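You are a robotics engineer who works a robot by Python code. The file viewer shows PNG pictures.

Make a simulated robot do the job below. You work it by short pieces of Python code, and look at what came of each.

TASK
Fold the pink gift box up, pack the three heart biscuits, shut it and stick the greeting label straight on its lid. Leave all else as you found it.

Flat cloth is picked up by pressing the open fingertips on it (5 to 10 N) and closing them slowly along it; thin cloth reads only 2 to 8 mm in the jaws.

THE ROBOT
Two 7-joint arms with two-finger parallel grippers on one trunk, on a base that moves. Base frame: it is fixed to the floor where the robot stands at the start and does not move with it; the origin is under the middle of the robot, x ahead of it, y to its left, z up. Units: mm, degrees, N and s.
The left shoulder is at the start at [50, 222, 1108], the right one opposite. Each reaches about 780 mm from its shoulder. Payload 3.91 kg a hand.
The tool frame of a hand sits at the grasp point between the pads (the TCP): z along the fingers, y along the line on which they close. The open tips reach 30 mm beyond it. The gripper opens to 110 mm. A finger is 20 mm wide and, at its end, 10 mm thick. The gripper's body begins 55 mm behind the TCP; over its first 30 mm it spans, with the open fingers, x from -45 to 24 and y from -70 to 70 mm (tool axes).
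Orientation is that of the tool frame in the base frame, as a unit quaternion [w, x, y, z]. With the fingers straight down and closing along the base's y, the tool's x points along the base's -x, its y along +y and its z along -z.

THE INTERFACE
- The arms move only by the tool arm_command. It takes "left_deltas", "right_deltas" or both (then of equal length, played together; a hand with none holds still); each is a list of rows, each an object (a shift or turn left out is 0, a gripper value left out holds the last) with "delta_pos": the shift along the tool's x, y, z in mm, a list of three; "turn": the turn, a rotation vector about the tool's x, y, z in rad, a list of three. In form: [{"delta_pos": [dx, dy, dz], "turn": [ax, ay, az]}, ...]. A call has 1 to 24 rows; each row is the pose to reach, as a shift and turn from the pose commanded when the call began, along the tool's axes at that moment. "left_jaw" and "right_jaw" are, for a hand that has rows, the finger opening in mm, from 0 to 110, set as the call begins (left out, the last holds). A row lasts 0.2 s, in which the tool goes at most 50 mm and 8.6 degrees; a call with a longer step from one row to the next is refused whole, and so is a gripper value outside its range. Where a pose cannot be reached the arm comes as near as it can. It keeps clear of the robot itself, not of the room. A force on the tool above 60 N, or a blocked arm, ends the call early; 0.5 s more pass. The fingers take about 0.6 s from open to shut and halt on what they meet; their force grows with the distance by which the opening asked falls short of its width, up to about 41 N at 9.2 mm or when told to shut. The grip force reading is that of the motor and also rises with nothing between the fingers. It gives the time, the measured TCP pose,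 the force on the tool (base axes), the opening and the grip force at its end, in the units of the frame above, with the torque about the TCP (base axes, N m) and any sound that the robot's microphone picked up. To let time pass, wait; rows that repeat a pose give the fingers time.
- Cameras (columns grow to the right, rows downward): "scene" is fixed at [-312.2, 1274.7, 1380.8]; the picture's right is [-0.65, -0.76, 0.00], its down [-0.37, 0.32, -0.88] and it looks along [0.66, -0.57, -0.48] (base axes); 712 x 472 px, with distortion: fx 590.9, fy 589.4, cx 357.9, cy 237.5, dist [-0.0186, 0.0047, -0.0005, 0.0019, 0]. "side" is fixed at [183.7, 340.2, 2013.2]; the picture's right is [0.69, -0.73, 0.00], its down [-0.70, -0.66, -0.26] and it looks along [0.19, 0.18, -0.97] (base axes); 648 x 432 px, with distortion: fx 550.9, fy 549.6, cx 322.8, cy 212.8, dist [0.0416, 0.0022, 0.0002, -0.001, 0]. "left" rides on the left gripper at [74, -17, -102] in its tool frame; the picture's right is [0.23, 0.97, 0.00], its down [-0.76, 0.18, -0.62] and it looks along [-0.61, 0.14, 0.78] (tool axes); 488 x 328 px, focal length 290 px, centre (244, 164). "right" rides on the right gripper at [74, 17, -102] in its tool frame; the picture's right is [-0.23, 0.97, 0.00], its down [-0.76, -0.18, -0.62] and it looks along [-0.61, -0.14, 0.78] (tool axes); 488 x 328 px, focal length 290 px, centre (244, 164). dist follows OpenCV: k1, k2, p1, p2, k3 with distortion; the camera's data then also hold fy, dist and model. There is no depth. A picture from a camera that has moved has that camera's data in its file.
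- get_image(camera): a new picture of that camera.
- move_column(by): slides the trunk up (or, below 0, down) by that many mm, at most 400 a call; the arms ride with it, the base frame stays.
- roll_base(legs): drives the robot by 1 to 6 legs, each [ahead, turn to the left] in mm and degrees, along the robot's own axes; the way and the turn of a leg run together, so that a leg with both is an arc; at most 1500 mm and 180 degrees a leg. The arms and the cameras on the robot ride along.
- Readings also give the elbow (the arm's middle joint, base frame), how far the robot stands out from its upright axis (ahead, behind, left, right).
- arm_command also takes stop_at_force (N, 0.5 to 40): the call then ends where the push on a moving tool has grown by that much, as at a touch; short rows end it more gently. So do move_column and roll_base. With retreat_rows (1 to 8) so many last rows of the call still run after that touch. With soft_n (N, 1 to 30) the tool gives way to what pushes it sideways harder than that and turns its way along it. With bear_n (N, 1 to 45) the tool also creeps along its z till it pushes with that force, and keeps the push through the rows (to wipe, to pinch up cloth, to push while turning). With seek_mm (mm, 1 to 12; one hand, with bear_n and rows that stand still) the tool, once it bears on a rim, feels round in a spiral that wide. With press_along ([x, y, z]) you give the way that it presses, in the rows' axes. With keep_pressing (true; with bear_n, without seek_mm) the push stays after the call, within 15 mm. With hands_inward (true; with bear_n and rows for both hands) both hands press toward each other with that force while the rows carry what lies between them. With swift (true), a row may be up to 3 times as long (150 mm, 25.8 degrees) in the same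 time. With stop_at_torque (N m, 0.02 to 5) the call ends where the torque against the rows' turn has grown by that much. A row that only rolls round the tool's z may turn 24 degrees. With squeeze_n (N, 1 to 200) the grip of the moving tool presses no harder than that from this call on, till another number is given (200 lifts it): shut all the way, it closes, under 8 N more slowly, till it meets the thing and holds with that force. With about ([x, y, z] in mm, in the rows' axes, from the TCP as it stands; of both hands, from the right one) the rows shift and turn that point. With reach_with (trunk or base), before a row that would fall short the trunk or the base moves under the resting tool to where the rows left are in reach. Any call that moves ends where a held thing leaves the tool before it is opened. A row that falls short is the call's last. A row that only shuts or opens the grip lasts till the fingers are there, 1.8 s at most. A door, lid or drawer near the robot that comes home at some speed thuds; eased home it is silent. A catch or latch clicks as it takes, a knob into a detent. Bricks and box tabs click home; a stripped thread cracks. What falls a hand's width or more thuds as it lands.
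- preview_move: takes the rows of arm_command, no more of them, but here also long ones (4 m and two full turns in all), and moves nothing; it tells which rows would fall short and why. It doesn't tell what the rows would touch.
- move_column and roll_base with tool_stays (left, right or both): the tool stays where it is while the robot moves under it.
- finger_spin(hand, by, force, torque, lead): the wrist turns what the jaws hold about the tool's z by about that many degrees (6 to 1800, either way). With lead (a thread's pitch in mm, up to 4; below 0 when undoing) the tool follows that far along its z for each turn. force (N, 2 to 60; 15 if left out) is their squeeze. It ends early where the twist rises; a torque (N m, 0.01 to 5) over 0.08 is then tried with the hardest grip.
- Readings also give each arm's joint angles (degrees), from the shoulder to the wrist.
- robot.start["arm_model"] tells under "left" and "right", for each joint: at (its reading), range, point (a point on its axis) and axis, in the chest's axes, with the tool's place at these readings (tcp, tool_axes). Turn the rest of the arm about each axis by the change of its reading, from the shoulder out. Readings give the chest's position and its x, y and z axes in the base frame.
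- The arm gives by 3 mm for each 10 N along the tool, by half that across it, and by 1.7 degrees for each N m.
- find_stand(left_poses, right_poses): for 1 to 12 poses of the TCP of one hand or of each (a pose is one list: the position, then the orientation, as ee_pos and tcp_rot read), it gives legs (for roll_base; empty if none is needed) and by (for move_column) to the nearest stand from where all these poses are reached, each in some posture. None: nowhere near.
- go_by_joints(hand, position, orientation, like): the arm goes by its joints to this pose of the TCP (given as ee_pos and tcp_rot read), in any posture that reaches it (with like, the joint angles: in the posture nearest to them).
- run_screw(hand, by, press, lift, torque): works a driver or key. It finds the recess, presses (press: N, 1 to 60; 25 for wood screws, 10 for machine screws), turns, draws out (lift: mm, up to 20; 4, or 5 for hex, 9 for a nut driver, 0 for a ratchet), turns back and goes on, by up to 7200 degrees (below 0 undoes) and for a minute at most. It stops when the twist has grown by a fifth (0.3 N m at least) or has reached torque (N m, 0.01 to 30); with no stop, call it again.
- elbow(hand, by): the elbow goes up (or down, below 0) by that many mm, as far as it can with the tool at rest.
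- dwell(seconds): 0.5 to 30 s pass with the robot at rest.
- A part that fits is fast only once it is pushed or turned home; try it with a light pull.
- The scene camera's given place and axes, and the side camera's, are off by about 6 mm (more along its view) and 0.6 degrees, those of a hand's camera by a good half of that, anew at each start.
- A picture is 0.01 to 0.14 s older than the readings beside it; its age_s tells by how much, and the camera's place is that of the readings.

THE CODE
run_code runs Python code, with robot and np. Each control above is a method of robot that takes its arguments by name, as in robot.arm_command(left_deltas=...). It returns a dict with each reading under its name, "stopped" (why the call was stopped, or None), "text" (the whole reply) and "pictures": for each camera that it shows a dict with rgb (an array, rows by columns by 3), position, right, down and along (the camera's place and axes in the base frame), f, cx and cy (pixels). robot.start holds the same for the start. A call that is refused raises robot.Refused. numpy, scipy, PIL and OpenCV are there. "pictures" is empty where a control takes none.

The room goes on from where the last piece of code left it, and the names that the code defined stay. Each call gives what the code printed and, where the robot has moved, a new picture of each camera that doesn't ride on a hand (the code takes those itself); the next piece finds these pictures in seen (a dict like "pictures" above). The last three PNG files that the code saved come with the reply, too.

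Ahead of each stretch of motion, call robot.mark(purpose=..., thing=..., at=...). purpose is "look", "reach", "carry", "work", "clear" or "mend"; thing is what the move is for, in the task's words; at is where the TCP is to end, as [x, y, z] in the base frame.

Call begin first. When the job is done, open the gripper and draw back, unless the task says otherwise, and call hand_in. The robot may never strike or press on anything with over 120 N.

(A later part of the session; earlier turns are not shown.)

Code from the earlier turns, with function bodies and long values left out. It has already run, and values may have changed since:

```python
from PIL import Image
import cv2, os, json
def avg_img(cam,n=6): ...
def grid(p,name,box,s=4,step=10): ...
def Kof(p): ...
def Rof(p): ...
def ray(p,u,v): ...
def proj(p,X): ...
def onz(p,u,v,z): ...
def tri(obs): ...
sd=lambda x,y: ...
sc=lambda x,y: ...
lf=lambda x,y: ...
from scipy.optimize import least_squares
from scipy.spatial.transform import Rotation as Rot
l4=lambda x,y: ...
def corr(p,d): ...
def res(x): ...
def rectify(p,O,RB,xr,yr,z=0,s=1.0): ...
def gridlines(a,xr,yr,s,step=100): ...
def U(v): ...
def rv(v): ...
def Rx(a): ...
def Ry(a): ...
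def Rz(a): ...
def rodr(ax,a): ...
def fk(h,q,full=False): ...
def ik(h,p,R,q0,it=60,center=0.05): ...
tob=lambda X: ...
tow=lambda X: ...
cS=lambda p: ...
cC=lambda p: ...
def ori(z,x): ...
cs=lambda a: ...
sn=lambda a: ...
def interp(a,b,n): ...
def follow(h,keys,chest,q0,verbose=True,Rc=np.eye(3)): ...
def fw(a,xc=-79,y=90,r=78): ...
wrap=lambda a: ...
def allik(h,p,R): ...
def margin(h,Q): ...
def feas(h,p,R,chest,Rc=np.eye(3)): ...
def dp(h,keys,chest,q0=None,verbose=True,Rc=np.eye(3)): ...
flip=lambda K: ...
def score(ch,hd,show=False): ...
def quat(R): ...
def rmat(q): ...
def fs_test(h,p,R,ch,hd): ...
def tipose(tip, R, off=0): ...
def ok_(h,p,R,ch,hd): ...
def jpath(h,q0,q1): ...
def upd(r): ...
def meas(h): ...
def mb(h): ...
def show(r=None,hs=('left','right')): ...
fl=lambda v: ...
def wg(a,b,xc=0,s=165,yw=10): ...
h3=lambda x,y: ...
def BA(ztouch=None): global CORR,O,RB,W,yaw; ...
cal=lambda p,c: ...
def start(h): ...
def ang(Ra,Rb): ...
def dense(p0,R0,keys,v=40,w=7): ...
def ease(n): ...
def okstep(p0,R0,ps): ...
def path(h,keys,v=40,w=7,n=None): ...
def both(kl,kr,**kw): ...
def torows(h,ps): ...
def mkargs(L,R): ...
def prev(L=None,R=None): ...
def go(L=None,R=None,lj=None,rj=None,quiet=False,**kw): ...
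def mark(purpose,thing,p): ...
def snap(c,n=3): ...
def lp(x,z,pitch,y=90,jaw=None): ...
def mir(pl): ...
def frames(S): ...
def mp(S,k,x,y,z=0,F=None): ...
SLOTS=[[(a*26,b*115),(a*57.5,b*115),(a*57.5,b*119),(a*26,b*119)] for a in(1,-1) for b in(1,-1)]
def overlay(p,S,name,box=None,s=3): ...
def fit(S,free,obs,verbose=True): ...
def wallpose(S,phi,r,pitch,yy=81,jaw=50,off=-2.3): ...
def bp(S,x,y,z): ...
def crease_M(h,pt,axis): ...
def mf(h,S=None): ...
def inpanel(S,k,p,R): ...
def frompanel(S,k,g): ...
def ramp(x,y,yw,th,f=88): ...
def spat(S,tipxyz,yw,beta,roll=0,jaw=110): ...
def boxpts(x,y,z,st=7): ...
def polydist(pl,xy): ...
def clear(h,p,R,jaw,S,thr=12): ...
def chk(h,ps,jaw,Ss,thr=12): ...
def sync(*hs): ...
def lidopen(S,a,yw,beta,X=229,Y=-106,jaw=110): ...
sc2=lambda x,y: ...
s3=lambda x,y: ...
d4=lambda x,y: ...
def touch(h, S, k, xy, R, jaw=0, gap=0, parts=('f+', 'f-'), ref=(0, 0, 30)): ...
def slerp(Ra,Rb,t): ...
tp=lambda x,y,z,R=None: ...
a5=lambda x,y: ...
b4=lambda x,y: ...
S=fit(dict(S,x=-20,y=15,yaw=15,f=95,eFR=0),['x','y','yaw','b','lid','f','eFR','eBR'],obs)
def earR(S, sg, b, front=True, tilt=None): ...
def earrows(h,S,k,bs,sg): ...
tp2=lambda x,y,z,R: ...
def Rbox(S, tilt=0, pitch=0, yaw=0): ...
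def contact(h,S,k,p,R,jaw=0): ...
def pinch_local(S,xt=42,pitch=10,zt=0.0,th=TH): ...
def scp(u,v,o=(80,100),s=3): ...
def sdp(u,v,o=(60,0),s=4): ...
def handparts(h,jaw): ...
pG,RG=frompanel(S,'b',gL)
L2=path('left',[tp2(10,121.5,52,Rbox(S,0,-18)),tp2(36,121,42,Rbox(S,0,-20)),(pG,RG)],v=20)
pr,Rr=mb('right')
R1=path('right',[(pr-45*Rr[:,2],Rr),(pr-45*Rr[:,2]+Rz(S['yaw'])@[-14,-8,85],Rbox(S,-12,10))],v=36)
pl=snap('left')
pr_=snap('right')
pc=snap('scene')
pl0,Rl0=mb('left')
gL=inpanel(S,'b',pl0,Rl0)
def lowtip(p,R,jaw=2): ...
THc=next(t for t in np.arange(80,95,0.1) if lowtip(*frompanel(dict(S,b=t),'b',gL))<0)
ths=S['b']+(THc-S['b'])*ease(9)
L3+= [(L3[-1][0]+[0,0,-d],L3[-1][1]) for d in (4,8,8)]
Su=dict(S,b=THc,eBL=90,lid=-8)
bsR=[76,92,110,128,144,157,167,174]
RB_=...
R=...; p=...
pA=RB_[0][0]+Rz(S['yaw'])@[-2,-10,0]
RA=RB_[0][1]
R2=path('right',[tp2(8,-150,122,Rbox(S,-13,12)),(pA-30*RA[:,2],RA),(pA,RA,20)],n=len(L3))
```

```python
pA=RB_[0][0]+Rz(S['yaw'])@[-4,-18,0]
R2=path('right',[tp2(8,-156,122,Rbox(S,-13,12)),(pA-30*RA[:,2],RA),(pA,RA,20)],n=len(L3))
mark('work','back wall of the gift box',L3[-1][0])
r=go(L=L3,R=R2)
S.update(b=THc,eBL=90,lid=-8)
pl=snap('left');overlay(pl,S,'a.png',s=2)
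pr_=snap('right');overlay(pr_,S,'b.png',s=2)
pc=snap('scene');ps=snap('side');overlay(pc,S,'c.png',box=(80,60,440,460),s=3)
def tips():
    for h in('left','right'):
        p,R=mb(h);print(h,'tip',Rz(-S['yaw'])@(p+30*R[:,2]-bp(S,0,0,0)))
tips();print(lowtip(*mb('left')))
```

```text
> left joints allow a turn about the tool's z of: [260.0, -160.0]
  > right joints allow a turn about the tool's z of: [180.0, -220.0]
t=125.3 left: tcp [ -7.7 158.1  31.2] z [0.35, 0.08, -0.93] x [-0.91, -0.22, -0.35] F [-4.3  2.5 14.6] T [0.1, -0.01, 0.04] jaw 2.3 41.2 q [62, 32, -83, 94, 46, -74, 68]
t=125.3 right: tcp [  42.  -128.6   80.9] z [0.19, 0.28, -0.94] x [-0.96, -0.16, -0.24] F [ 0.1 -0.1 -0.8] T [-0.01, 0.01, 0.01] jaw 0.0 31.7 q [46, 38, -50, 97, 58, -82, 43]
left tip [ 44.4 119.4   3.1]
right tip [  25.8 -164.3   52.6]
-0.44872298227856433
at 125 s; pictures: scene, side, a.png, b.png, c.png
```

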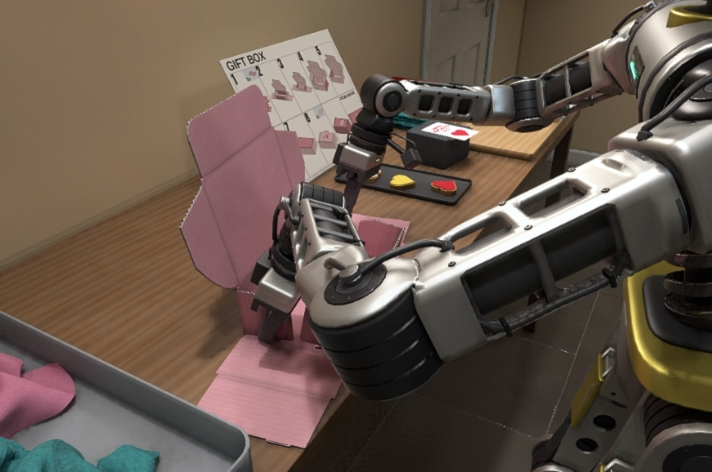

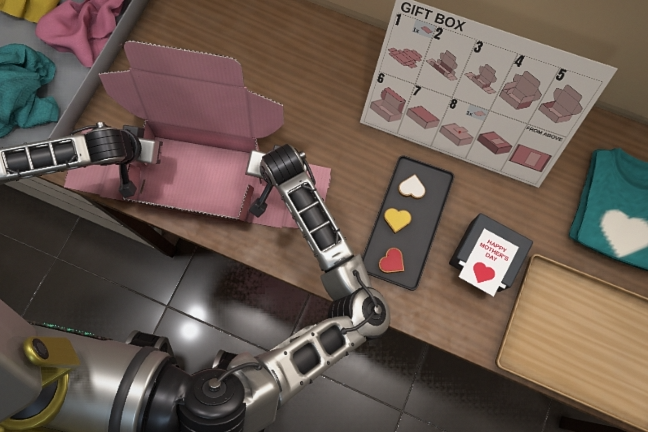

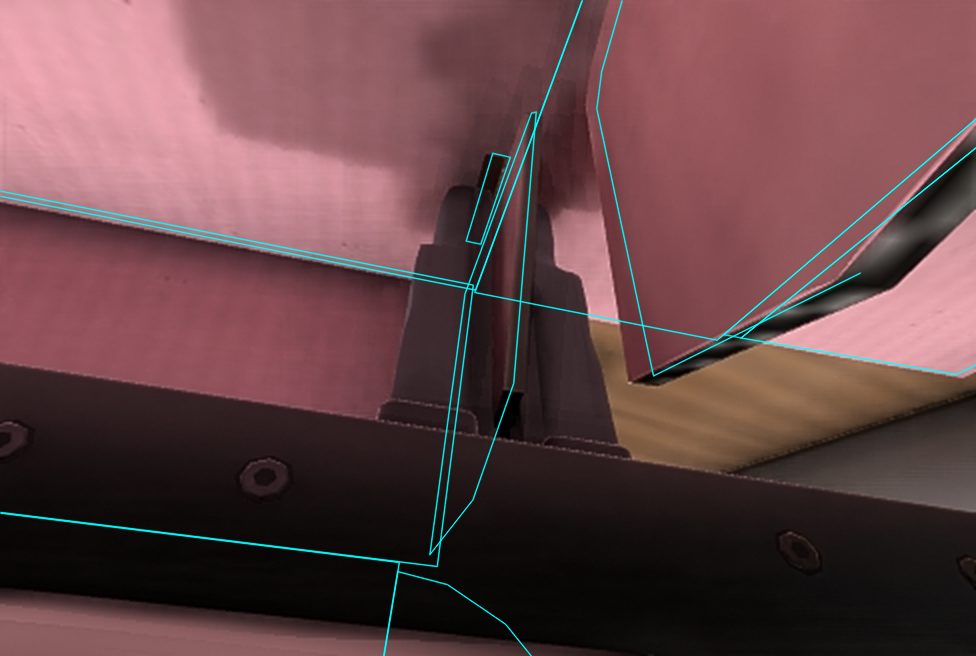

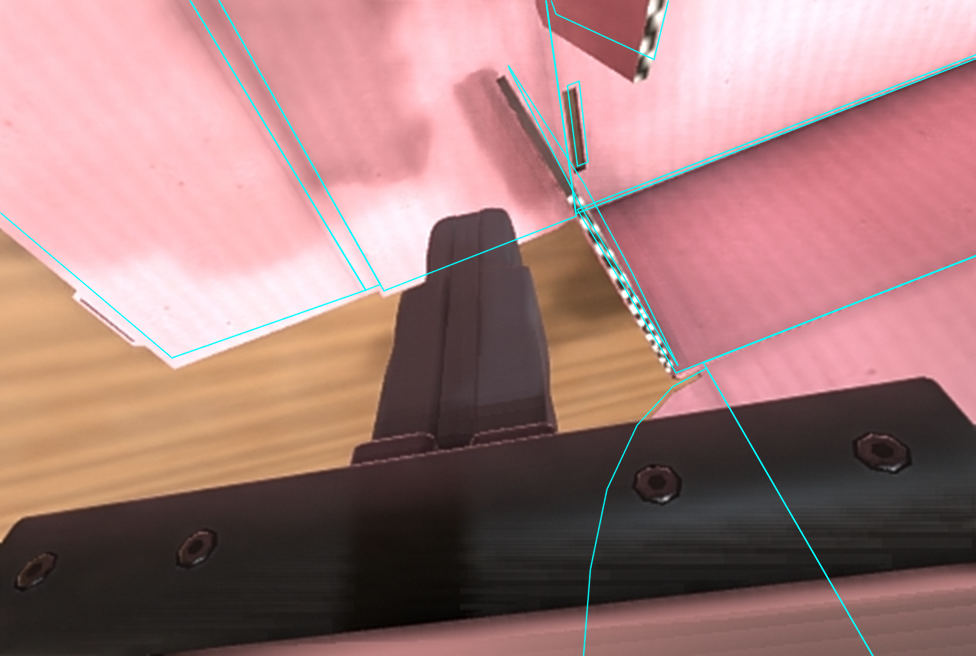

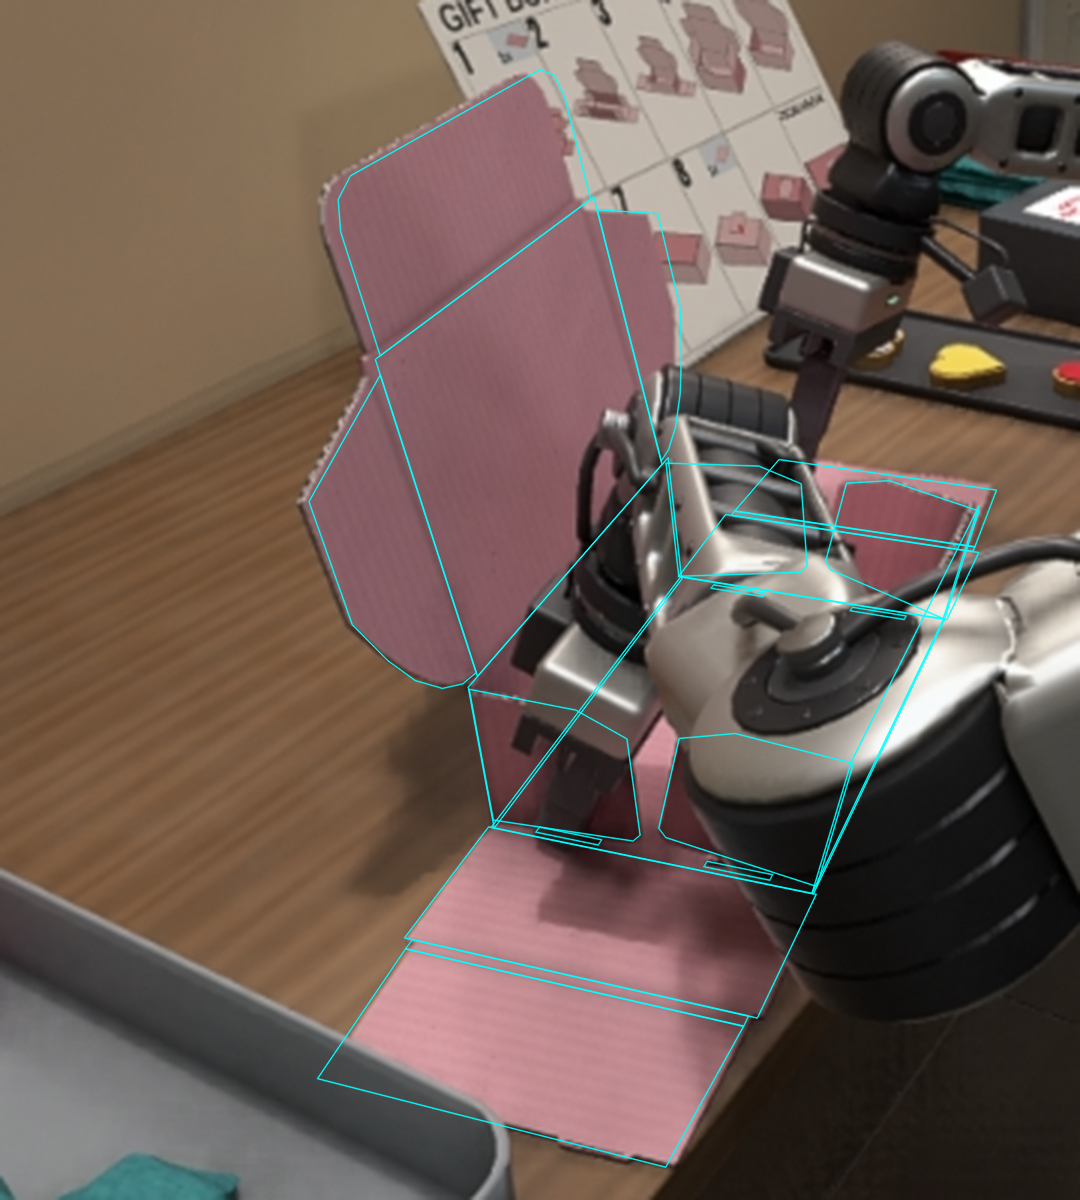

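```python
def hp_(u,v,s=2): return (u/s-0.5+0.25,v/s-0.5+0.25)
obs=[(pr_,'iR',(73,-284.5,0),hp_(175,367)),(pr_,'oR',(80.3,-202,0),hp_(385,296)),(pl,'oL',(80.3,202,0),hp_(957,378)),
     (pc,'iL',(-73,284.5,0),scp(674,1162,(80,60)))]
print(SLOTS)
S2=fit(S,['x','y','yaw'],obs)
overlay(pr_,S2,'b.png',s=2);overlay(ps,S2,'a.png',box=(50,20,350,250),s=4);overlay(pc,S2,'c.png',box=(160,60,440,460),s=3)
```

```text
[[(26, 115), (57.5, 115), (57.5, 119), (26, 119)], [(26, -115), (57.5, -115), (57.5, -119), (26, -119)], [(-26, 115), (-57.5, 115), (-57.5, 119), (-26, 119)], [(-26, -115), (-57.5, -115), (-57.5, -119), (-26, -119)]]
{'x': -12.8, 'y': 33.1, 'yaw': 13.6} res [  2.    0.1 121.5   0.5]
at 125 s; pictures: b.png, a.png, c.png
```

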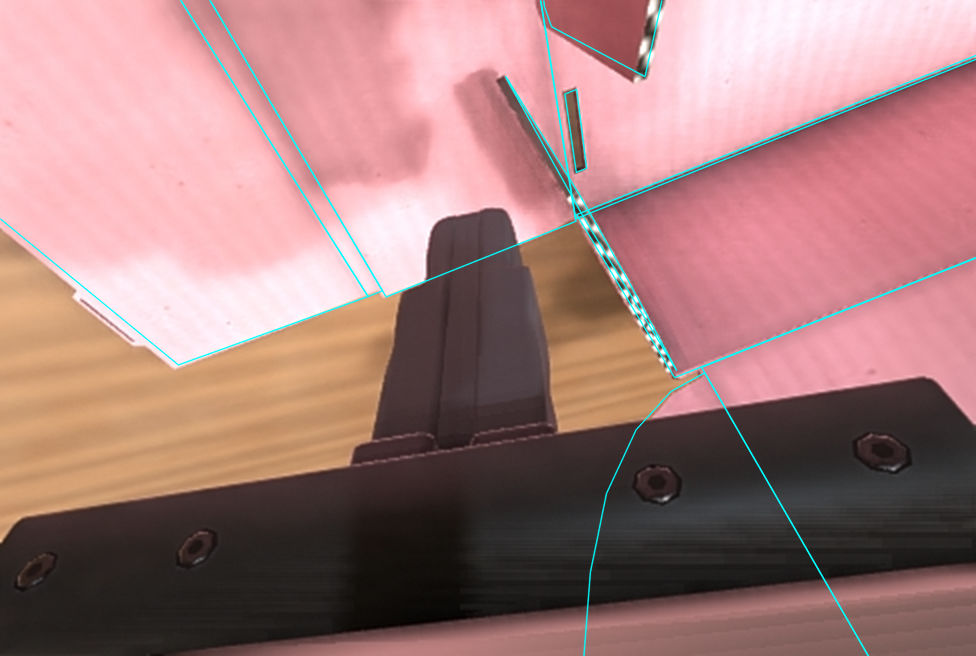

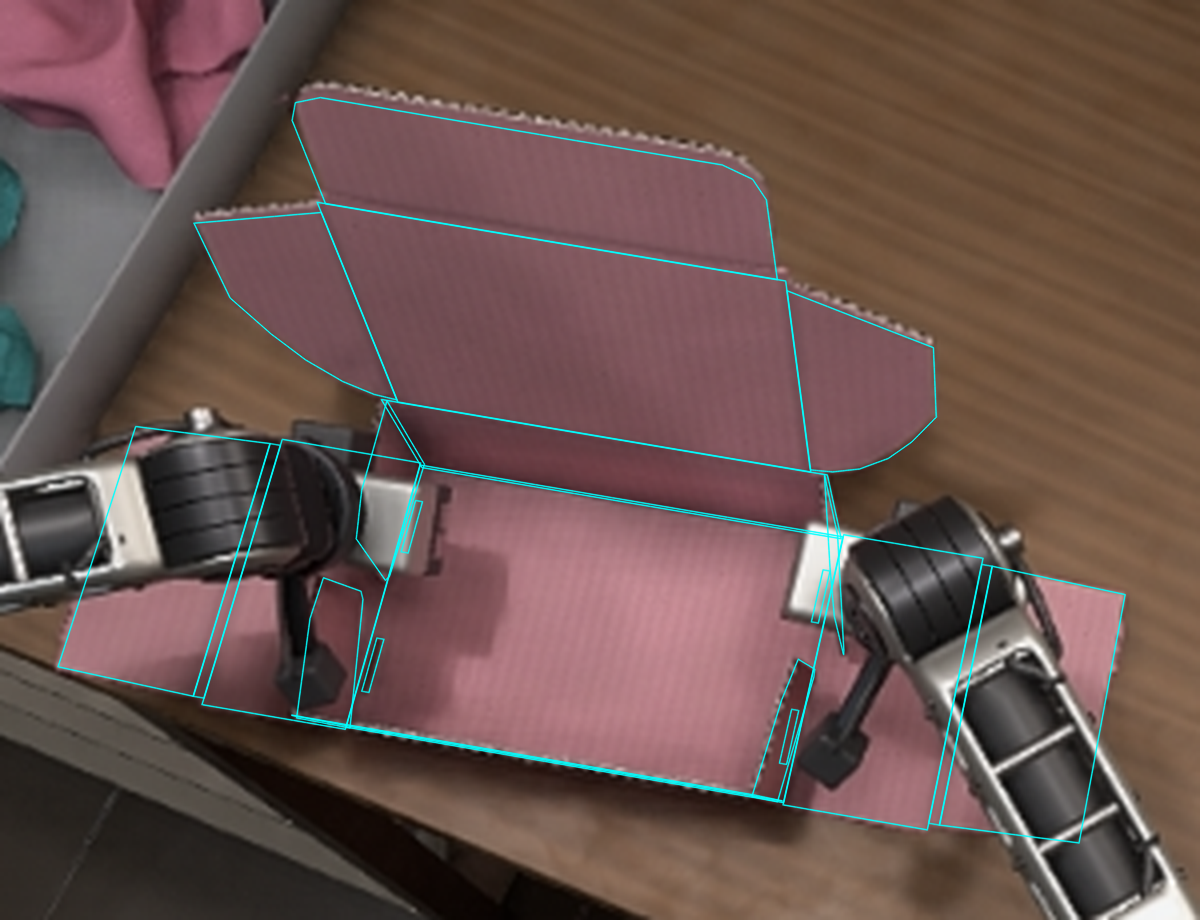

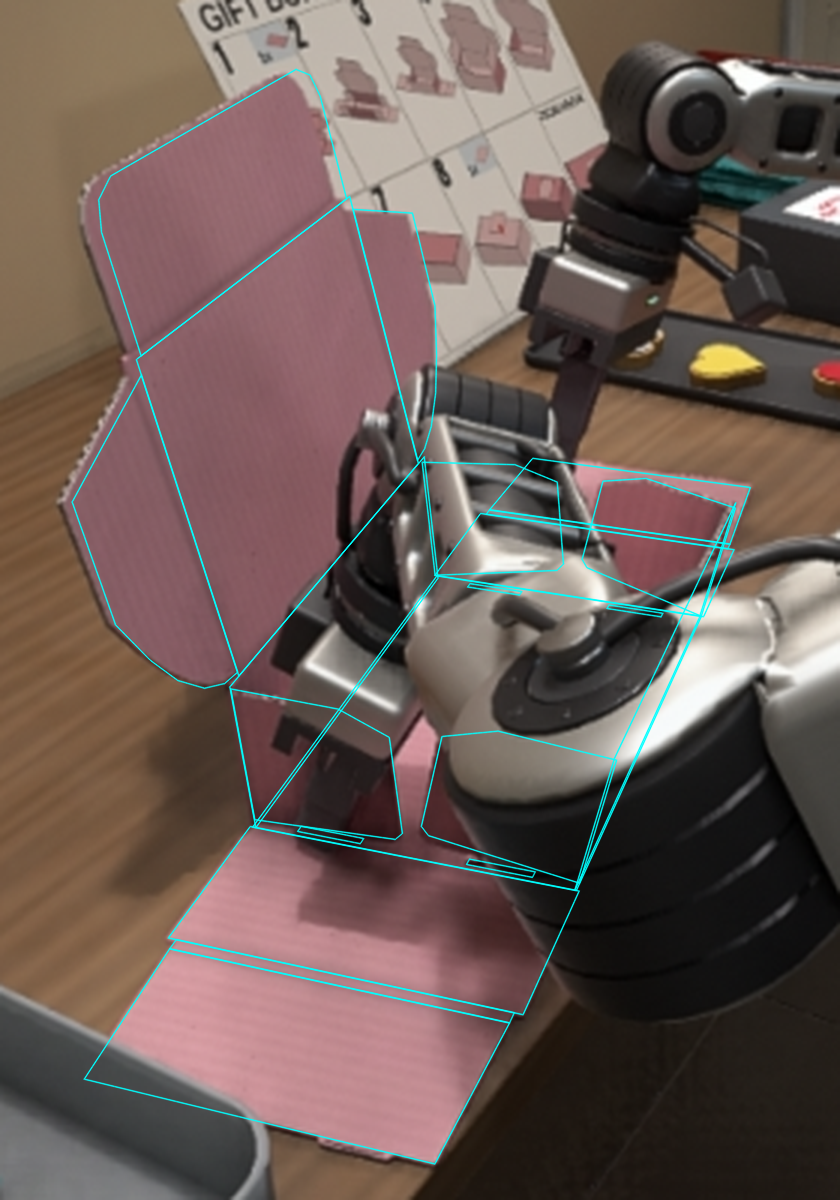

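```python
S.update(x=S2['x'],y=S2['y'],yaw=S2['yaw'],lid=-10)
bsR=[76,92,110,128,144,157,167,173,175]
RB_=[touch('right',dict(S,eBR=b),'eBR',(79+48,-178),Rbox(S,-np.interp(b,[75,110,160],[14,12,0]),np.interp(b,[75,130],[14,20]))) for b in bsR]
pl1,Rl1=start('left')
L4=[(pl1+[0,0,-3.5],Rl1)]*len(RB_)
print(okstep(*start('right'),RB_));t=prev(R=RB_)
mark('work','back-right ear of the gift box',RB_[-1][0])
r=go(L=L4,R=RB_)
pr_=snap('right');overlay(pr_,dict(S,eBR=175),'b.png',s=2);tips()
```

```text
True
PREVIEW 0 9 every row is in reach
  > left joints allow a turn about the tool's z of: [260.0, -160.0]
  > right joints allow a turn about the tool's z of: [160.0, -240.0]
t=127.5 left: tcp [ -6.5 156.9  31.2] z [0.35, 0.09, -0.93] x [-0.91, -0.22, -0.36] F [-5.   2.9 21.5] T [0.09, 0.1, 0.38] jaw 2.3 40.7 q [62, 32, -83, 93, 46, -75, 68]
t=127.5 right: tcp [ 56.1 -15.4  78.2] z [0.33, 0.08, -0.94] x [-0.91, -0.22, -0.34] F [-2.1 -2.2  0.3] T [-0.09, 0.07, -0.05] jaw 0.0 31.9 q [55, 16, -62, 83, 38, -88, 52]
left tip [ 45.8 119.    3.1]
right tip [ 65.9 -63.3  50. ]
at 128 s; pictures: scene, side, b.png
```

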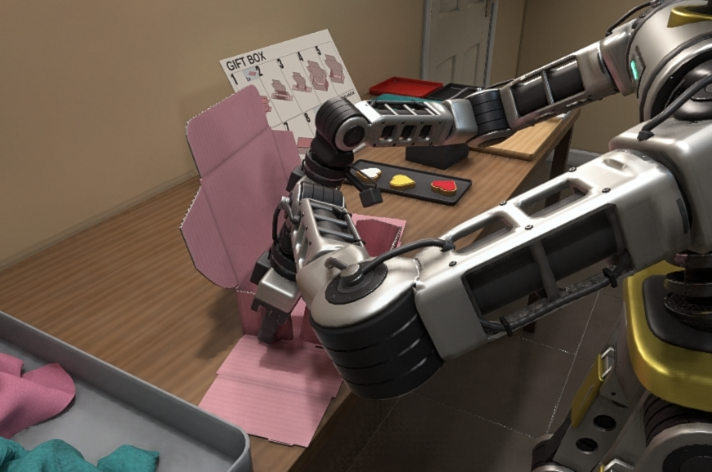

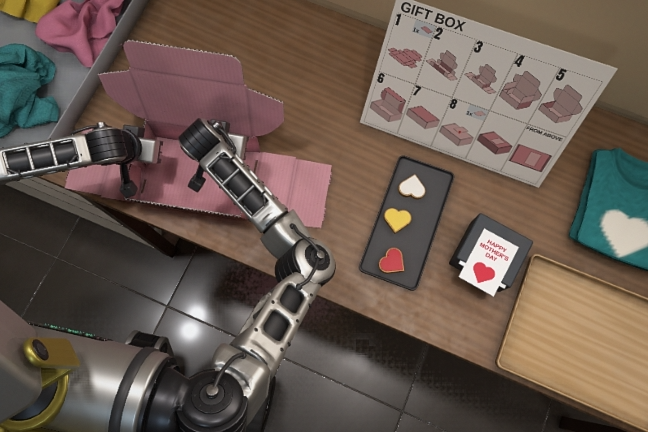

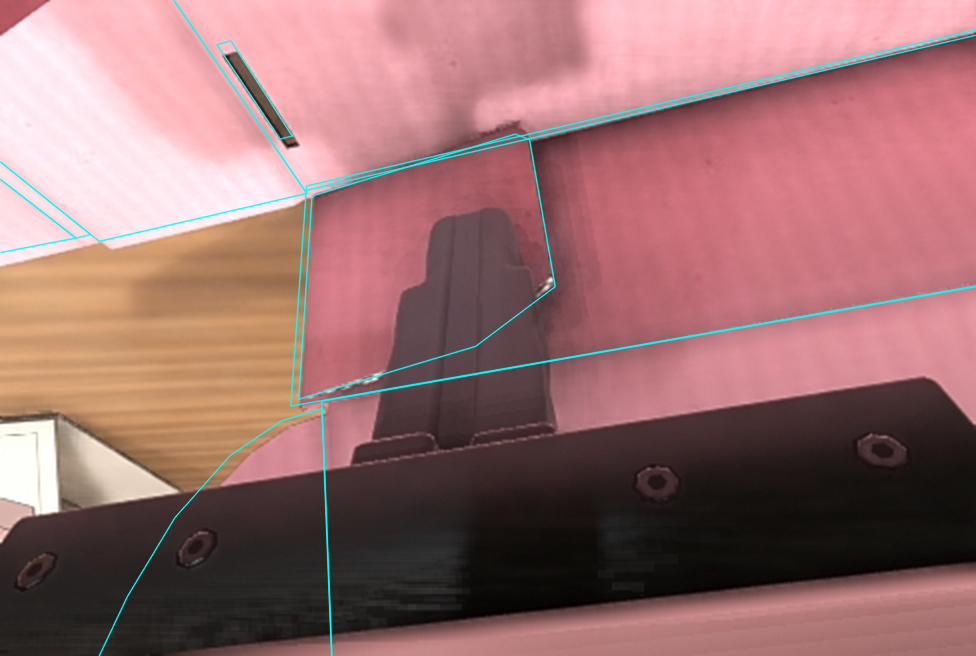

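```python
S['eBR']=86
pH,RH=L3[8]
print('hold tip',Rz(-S['yaw'])@(pH+30*RH[:,2]-bp(S,0,0,0)))
def rolled(S,rho,side=1):
    # box turned about its left (side=1) or right (side=-1) bottom edge so that the other side rises by rho
    Rb=Rz(S['yaw']);c=bp(S,0,122*side,-2);D=Rb@Rx(-rho*side)@Rb.T;o=c+D@(bp(S,0,0,0)-c)
    S2=dict(S,x=o[0],y=o[1],z=o[2],roll=-rho*side);k='oL' if side>0 else 'oR';S2[k]=S[k]
    return S2,(lambda p,R:(c+D@(p-c),D@R))
Sr,fr=rolled(S,10)
print('chain end',mp(Sr,'iR',0,-284.5,-2),'left end',mp(Sr,'iL',0,284.5,-2))
Sr['oL']=10;print('left end',mp(Sr,'iL',0,284.5,-2))
RS=Rbox(S,-45,0)
keys=[(RB_[5][0]+[0,0,4],RB_[5][1]),(RB_[3][0]+[0,0,8],RB_[3][1]),(RB_[1][0]+[0,0,14],RB_[1][1]),tp2(18,-175,85,Rbox(S,-20,10)),tp2(8,-280,78,Rbox(S,-34,3)),tp2(5,-312,42,Rbox(S,-42,0)),tp2(5,-302,16,RS)+(22,)]
R3=path('right',keys,v=36);n=len(R3);print(n)
Lh=start('left');L5=[Lh]*(n-4)+[(pH+[0,0,-4],RH),(pH+[0,0,0.5],RH)]
rhos=[2,5,8,10]
L5+=[rolled(S,q)[1](pH+[0,0,1.5],RH) for q in rhos]
R3+= [R3[-1]]*(len(L5)-n)
Ss=[dict(S,eBR=max(86,170-25*i)) for i in range(len(L5)-4)]+[dict(rolled(S,q)[0],oL=q) for q in rhos]
chk('right',R3,0,Ss,thr=12);t=prev(L=L5,R=R3)
```

```text
hold tip [ 46.6 122.1   3.5]
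chain end [  52.4 -237.5   68.6] left end [-78.9 307.3 -30.2]
left end [-79.6 309.8  -2. ]
11
right 10 [('f-', 'table', 11), ('body', 'tray', 9)]
right 11 [('f-', 'table', 11), ('body', 'tray', 9)]
right 12 [('f-', 'table', 11), ('body', 'tray', 9)]
PREVIEW 13 13 every row is in reach
at 128 s; pictures: scene, side
```

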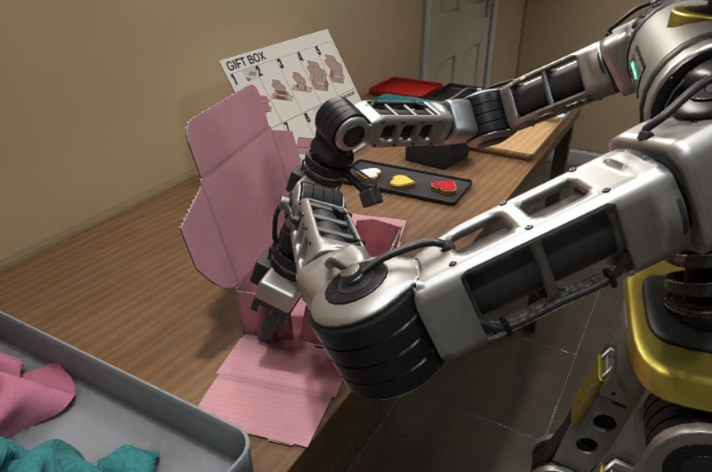

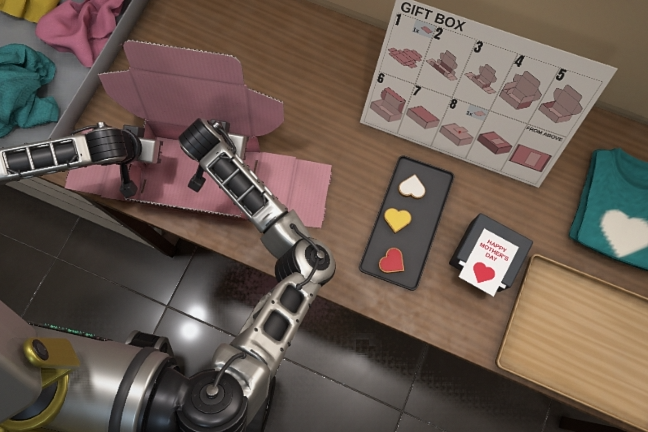

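```python
keys[-2]=tp2(5,-312,48,Rbox(S,-42,0));keys[-1]=tp2(5,-302,24,RS)+(22,)
R3=path('right',keys,v=36,n=11);R3+=[R3[-1]]*(len(L5)-len(R3))
mark('reach','right side wall of the gift box',R3[-1][0])
r=go(L=L5,R=R3)
Sr=dict(rolled(S,10)[0],oL=10);Sr['z']+=1
pr_=snap('right');overlay(pr_,Sr,'b.png',s=2);tips()
pc=snap('scene');ps=snap('side');overlay(ps,Sr,'a.png',box=(50,20,400,250),s=3);overlay(pc,Sr,'c.png',box=(160,60,480,460),s=3)
```

```text
> left joints allow a turn about the tool's z of: [270.0, -160.0]
  > right joints allow a turn about the tool's z of: [180.0, -160.0]
t=131.1 left: tcp [ -9.6 162.8  32.4] z [0.37, -0.08, -0.93] x [-0.9, -0.27, -0.34] F [-0.9 -0.3  1. ] T [0.17, 0.23, -0.04] jaw 2.3 41.7 q [59, 38, -79, 96, 51, -66, 64]
t=131.1 right: tcp [  68.6 -279.5   46.3] z [-0.17, 0.69, -0.7] x [-0.97, -0.24, 0.0] F [ 0.8 -1.4  0.1] T [0.0, -0.02, 0.0] jaw 0.0 32.0 q [43, 42, -33, 52, 96, -92, -9]
left tip [ 43.7 120.6   4.6]
right tip [   5.8 -301.7   25.1]
at 131 s; pictures: scene, side, b.png, a.png, c.png
```

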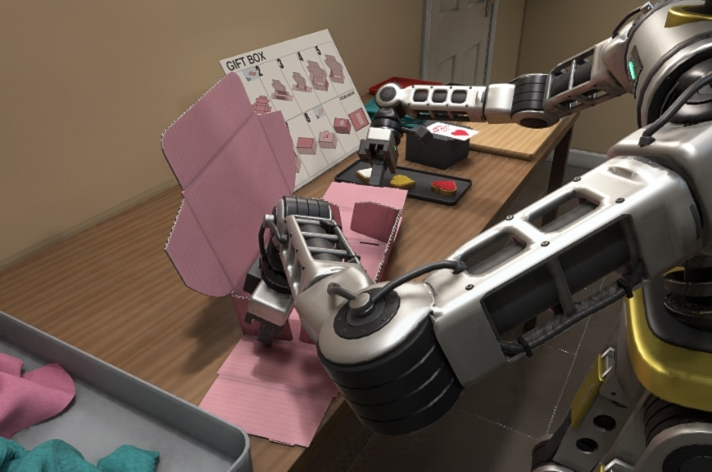

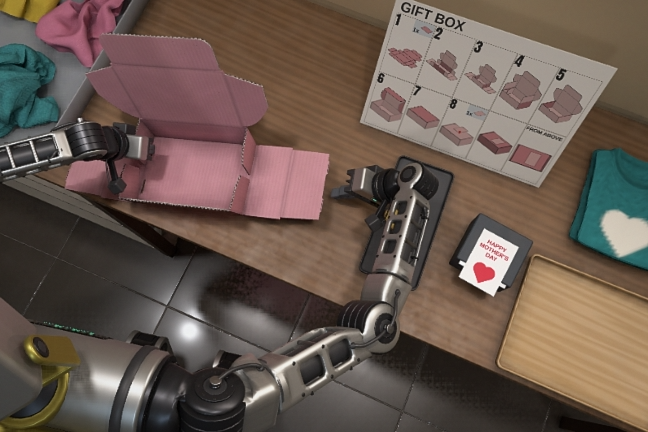

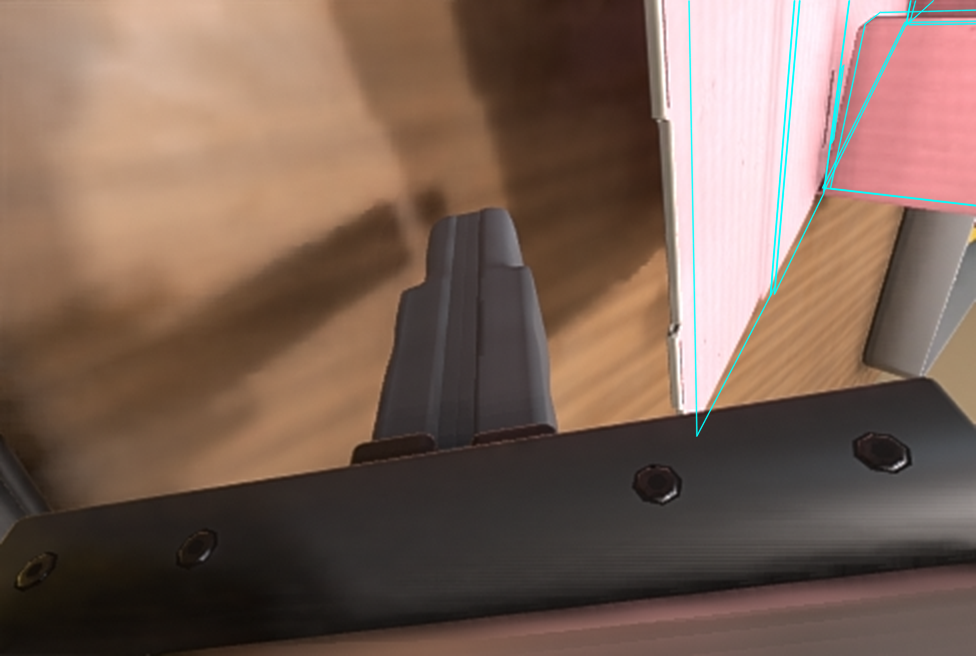

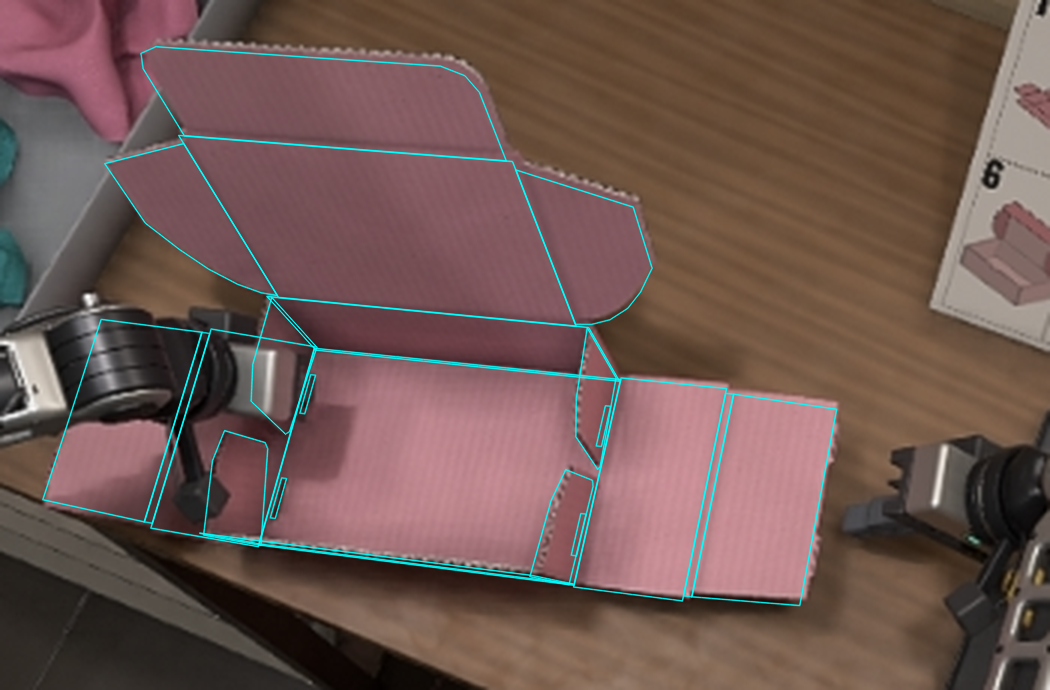

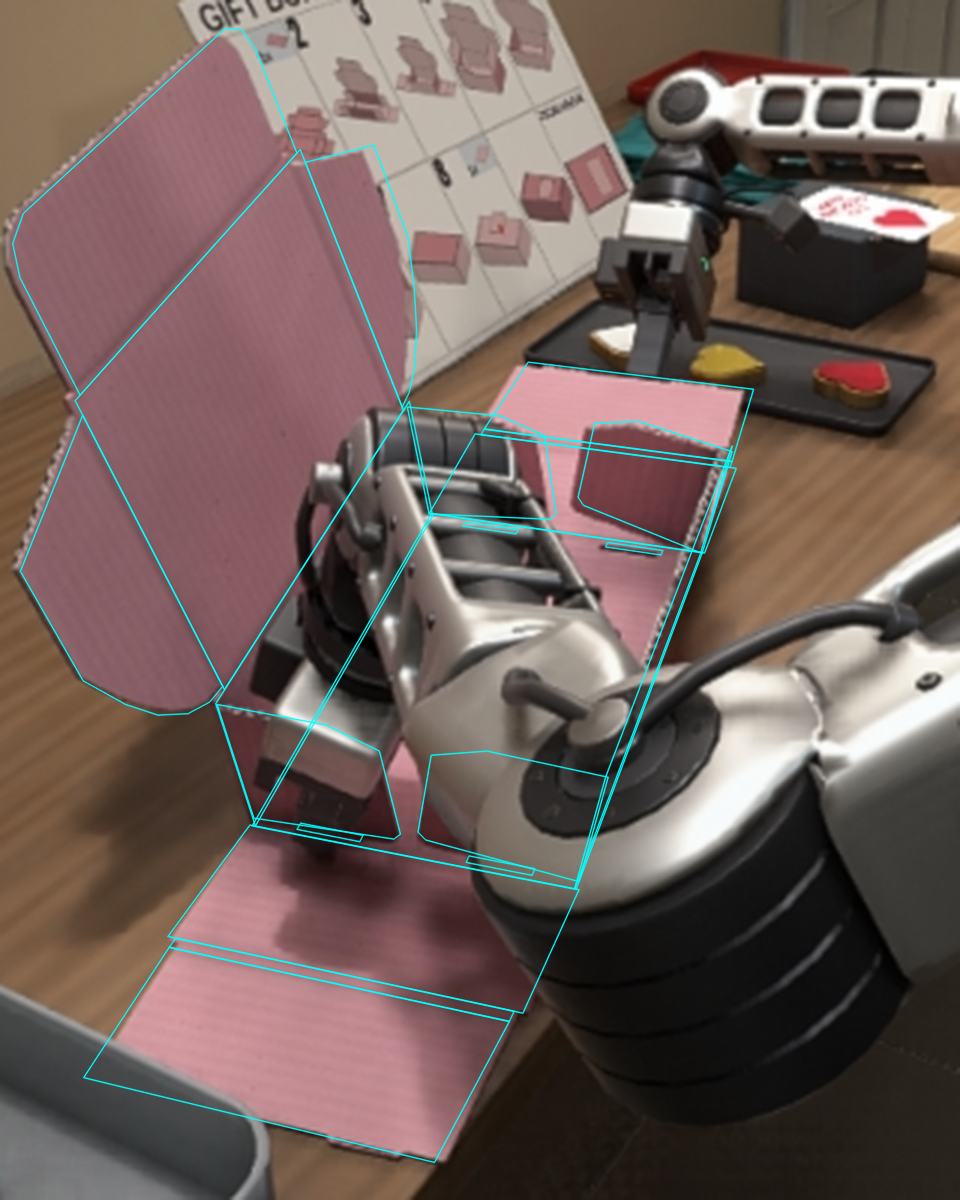

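```python
R4=[tp2(5,y,25,RS) for y in (-290,-274,-265)];R4+=[R4[-1]]*5
L6=[rolled(S,q)[1](pH+[0,0,1.5],RH) for q in (10,10,9,6,2.5,0)]+[(pH+[0,0,-6],RH),(pH+[0,0,-11.5],RH)]
mark('work','right side wall of the gift box',R4[-1][0])
r=go(L=L6,R=R4)
Sx=dict(S,oR=21)
pr_=snap('right');overlay(pr_,Sx,'b.png',s=2);tips()
pc=snap('scene');ps=snap('side');overlay(ps,Sx,'a.png',box=(50,20,400,250),s=3);overlay(pc,Sx,'c.png',box=(160,60,480,460),s=3)
```

```text
> left joints allow a turn about the tool's z of: [260.0, -160.0]
  > right joints allow a turn about the tool's z of: [170.0, -170.0]
t=133.0 left: tcp [ -7.2 158.5  31.9] z [0.34, 0.08, -0.94] x [-0.91, -0.22, -0.35] F [-7.2  1.8 20.3] T [0.03, -0.12, 0.06] jaw 2.4 40.7 q [62, 32, -84, 93, 46, -74, 68]
t=133.0 right: tcp [  57.7 -243.    47.4] z [-0.16, 0.69, -0.71] x [-0.97, -0.24, -0.0] F [ 1.  -1.6 -0.5] T [0.0, 0.01, 0.02] jaw 0.0 32.0 q [40, 41, -33, 60, 96, -89, -3]
left tip [ 45.4 120.6   3.8]
right tip [   3.9 -263.7   26.1]
at 133 s; pictures: scene, side, b.png, a.png, c.png
```

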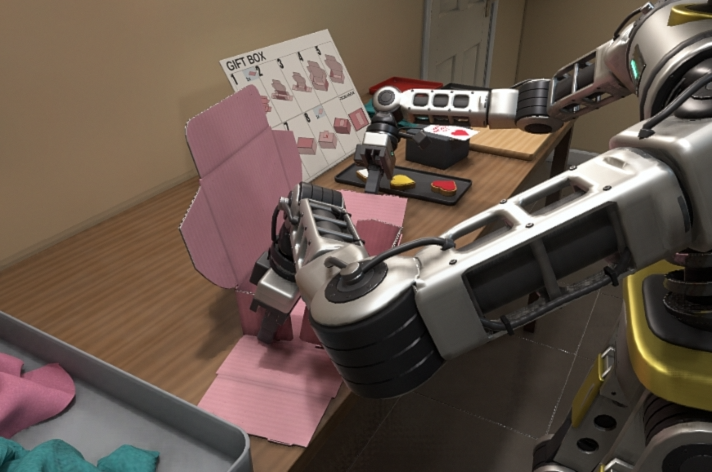

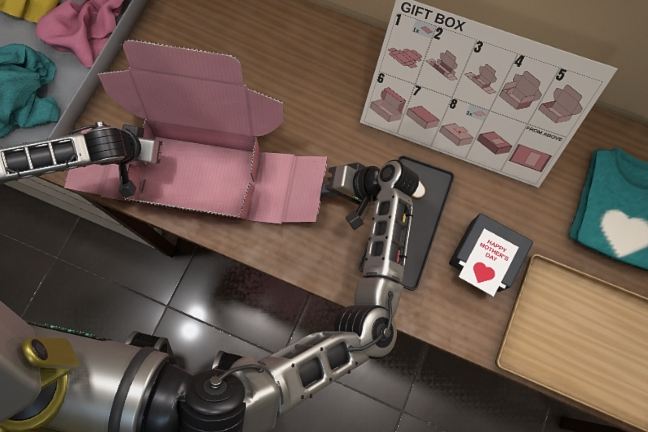

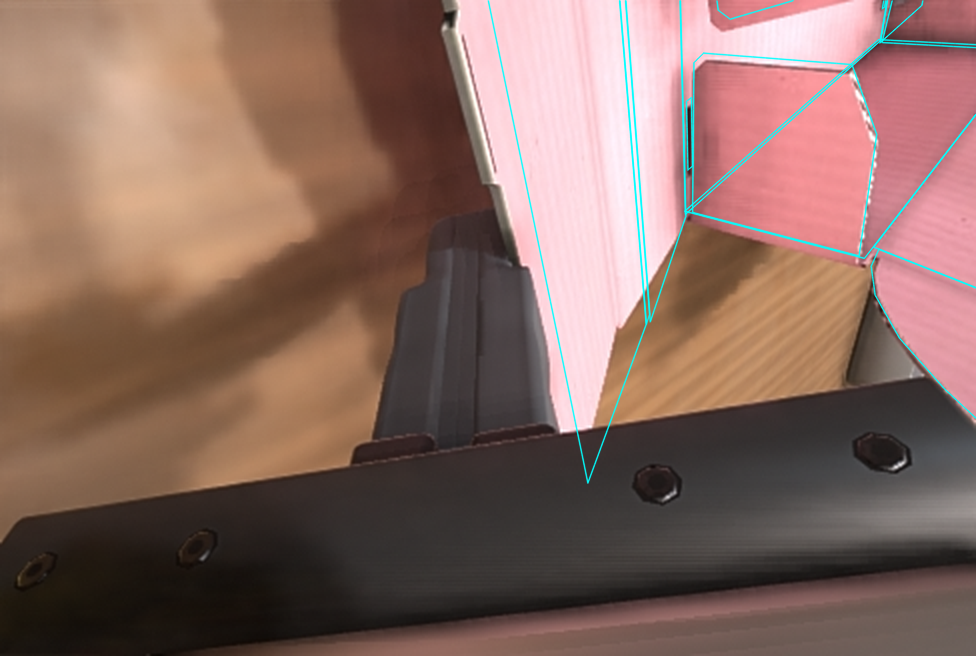

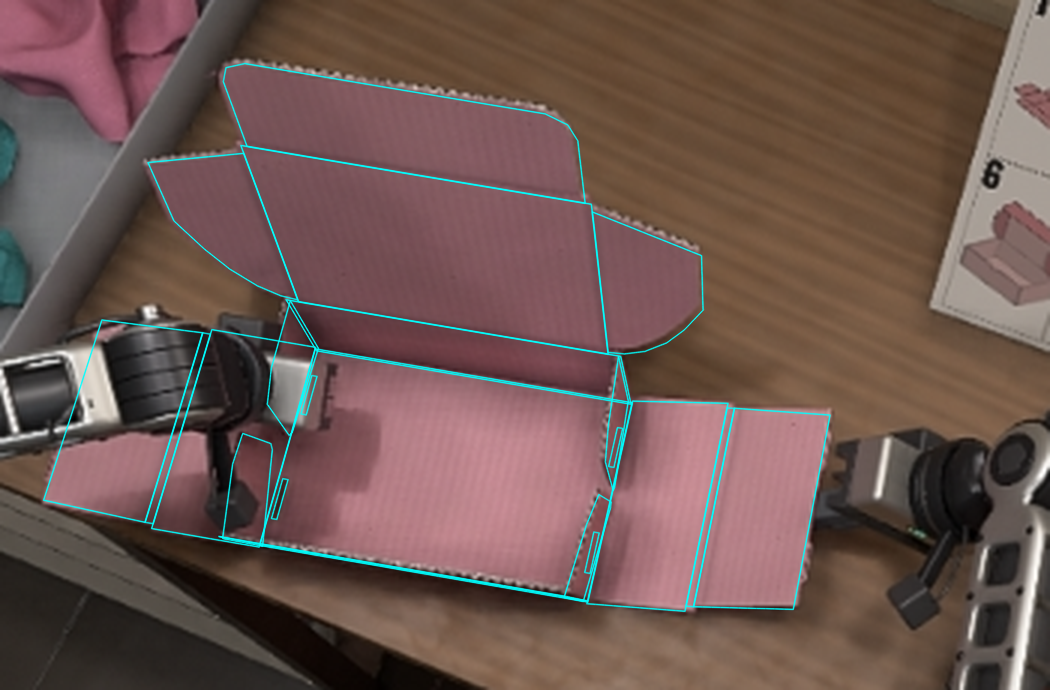

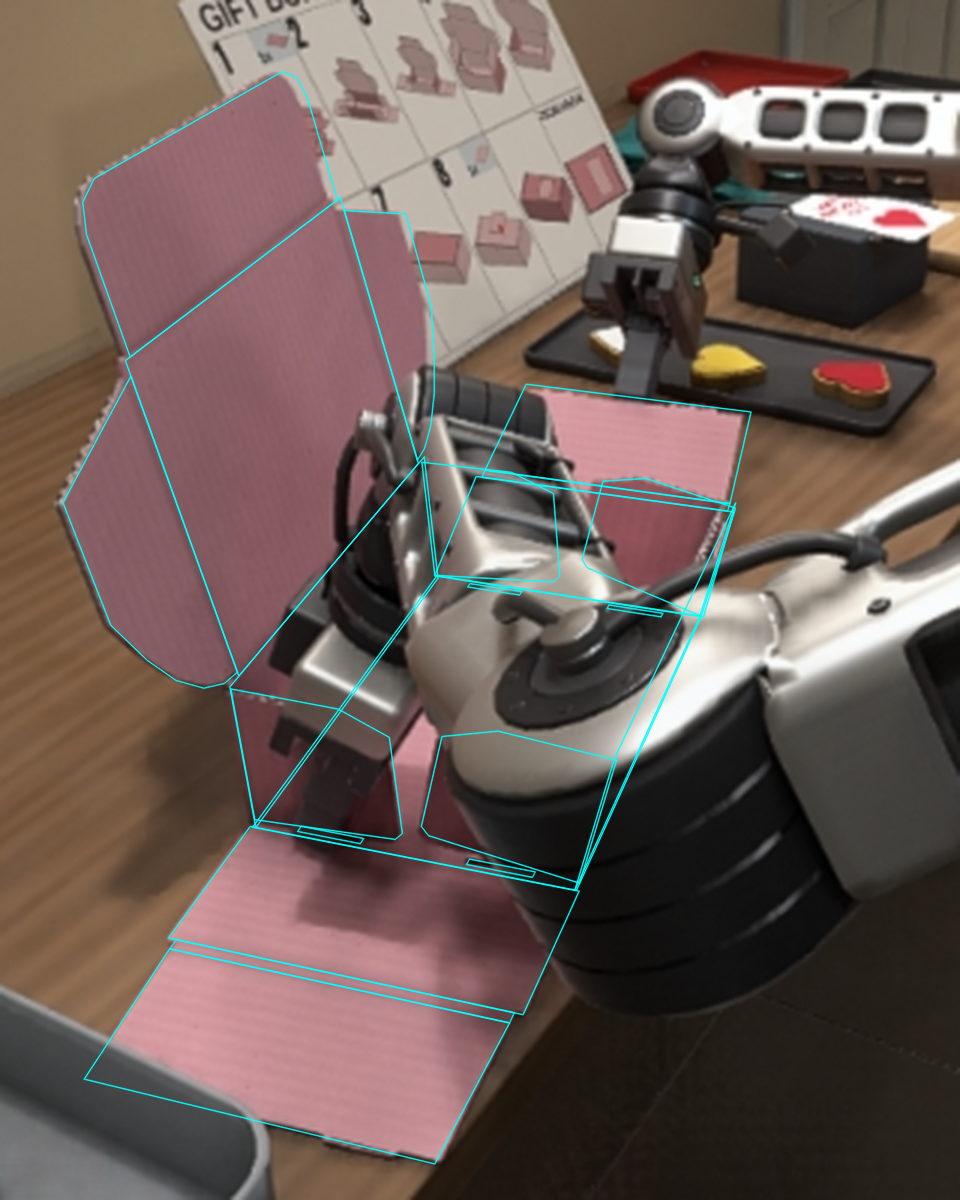

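```python
def fitc(S,free,obs,side='R'):
    # like fit, with the two strip creases tied together as 'psi'
    def mk(x):
        S2=dict(S);d=dict(zip(free,fl(x)))
        if 'psi' in d: q=d.pop('psi');S2['s'+side]=S2['i'+side]=q/2
        S2.update(d);return S2
    x0=[S['s'+side]+S['i'+side] if k=='psi' else S[k] for k in free]
    def res(x):
        S2=mk(x);F=frames(S2)
        return np.concatenate([proj(p,tow(mp(S2,k,*xy,F=F)))[0]-uv for p,k,xy,uv in obs]+[(x-x0)*0.01])
    s=least_squares(res,x0,loss='soft_l1');print(dict(zip(free,np.round(s.x,1))),'res',np.linalg.norm(s.fun[:2*len(obs)].reshape(-1,2),axis=1));return mk(s.x)
obs=[(pr_,'oR',(80.3,-202,0),hp_(620,329)),(pr_,'iR',(-26,-284.5,0),hp_(500,184)),(pr_,'iR',(-57.5,-284.5,0),hp_(456,22)),(pr_,'base',(79,-122,0),hp_(688,216)),
     (pc,'iR',(-73,-284.5,0),scp(746,414,(160,60))),(pc,'iR',(73,-284.5,0),scp(524,388,(160,60))),(pc,'iL',(-73,284.5,0),scp(441,1162,(160,60)))]
S2=fitc(dict(S,oR=15),['x','y','yaw','oR','psi'],obs)
overlay(pr_,S2,'b.png',s=2)
# 2D model in (u inward from crease, z)
def chain2(t0,t1,t2):
    a0=np.radians(180-t0);a1=a0-np.radians(t1);a2=a1-np.radians(t2)
    P=[np.array([0,-1.])]
    for L_,a in ((80,a0),(6,a1),(76.5,a2)): P.append(P[-1]+L_*np.array([np.cos(a),np.sin(a)]))
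    return np.array(P)
def fing2(tip,t,w):
    ey=np.array([cs(t),sn(t)]);ez=np.array([sn(t),-cs(t)]);j=w/2
    pin=[(j,0),(j+10,0),(j+10,-25),(j+16,-25),(j+16,-85),(j,-85)]
    return [np.array([tip+s*a*ey+b*ez for a,b in pin]) for s in (1,-1)]
def pen2(P,polys):
    X=np.concatenate([P[i]+(P[i+1]-P[i])*np.linspace(0,1,n)[:,None] for i,n in enumerate((81,5,77))]).astype(np.float32)
    return [max(cv2.pointPolygonTest(pl_.astype(np.float32),tuple(map(float,x)),True) for x in X)+1 for pl_ in polys]
def draw2(items,name,s=3):
    im=np.full((int(220*s),int(330*s),3),255,np.uint8);T=lambda P:np.round(np.c_[(P[:,0]+200)*s,(200-P[:,1])*s]).astype(np.int32)
    cv2.polylines(im,[T(np.array([[-200,-2],[130,-2.]]))],False,(0,0,0),1);cv2.polylines(im,[T(np.array([[2,2],[2,80.]]))],False,(0,160,0),1)
    for i,(P,polys) in enumerate(items):
        c=tuple(int(v) for v in cv2.applyColorMap(np.uint8([[255*i/max(1,len(items)-1)]]),cv2.COLORMAP_JET)[0,0])
        cv2.polylines(im,[T(P)],False,c,2,cv2.LINE_AA)
        for q in polys: cv2.polylines(im,[T(q)],True,c,1,cv2.LINE_AA)
    Image.fromarray(im).save(name)
```

```text
{'x': np.float64(-10.7), 'y': np.float64(33.0), 'yaw': np.float64(14.4), 'oR': np.float64(12.1), 'psi': np.float64(14.0)} res [1.6 3.5 1.9 2.4 2.  2.6 0.3]
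at 133 s; pictures: b.png
```

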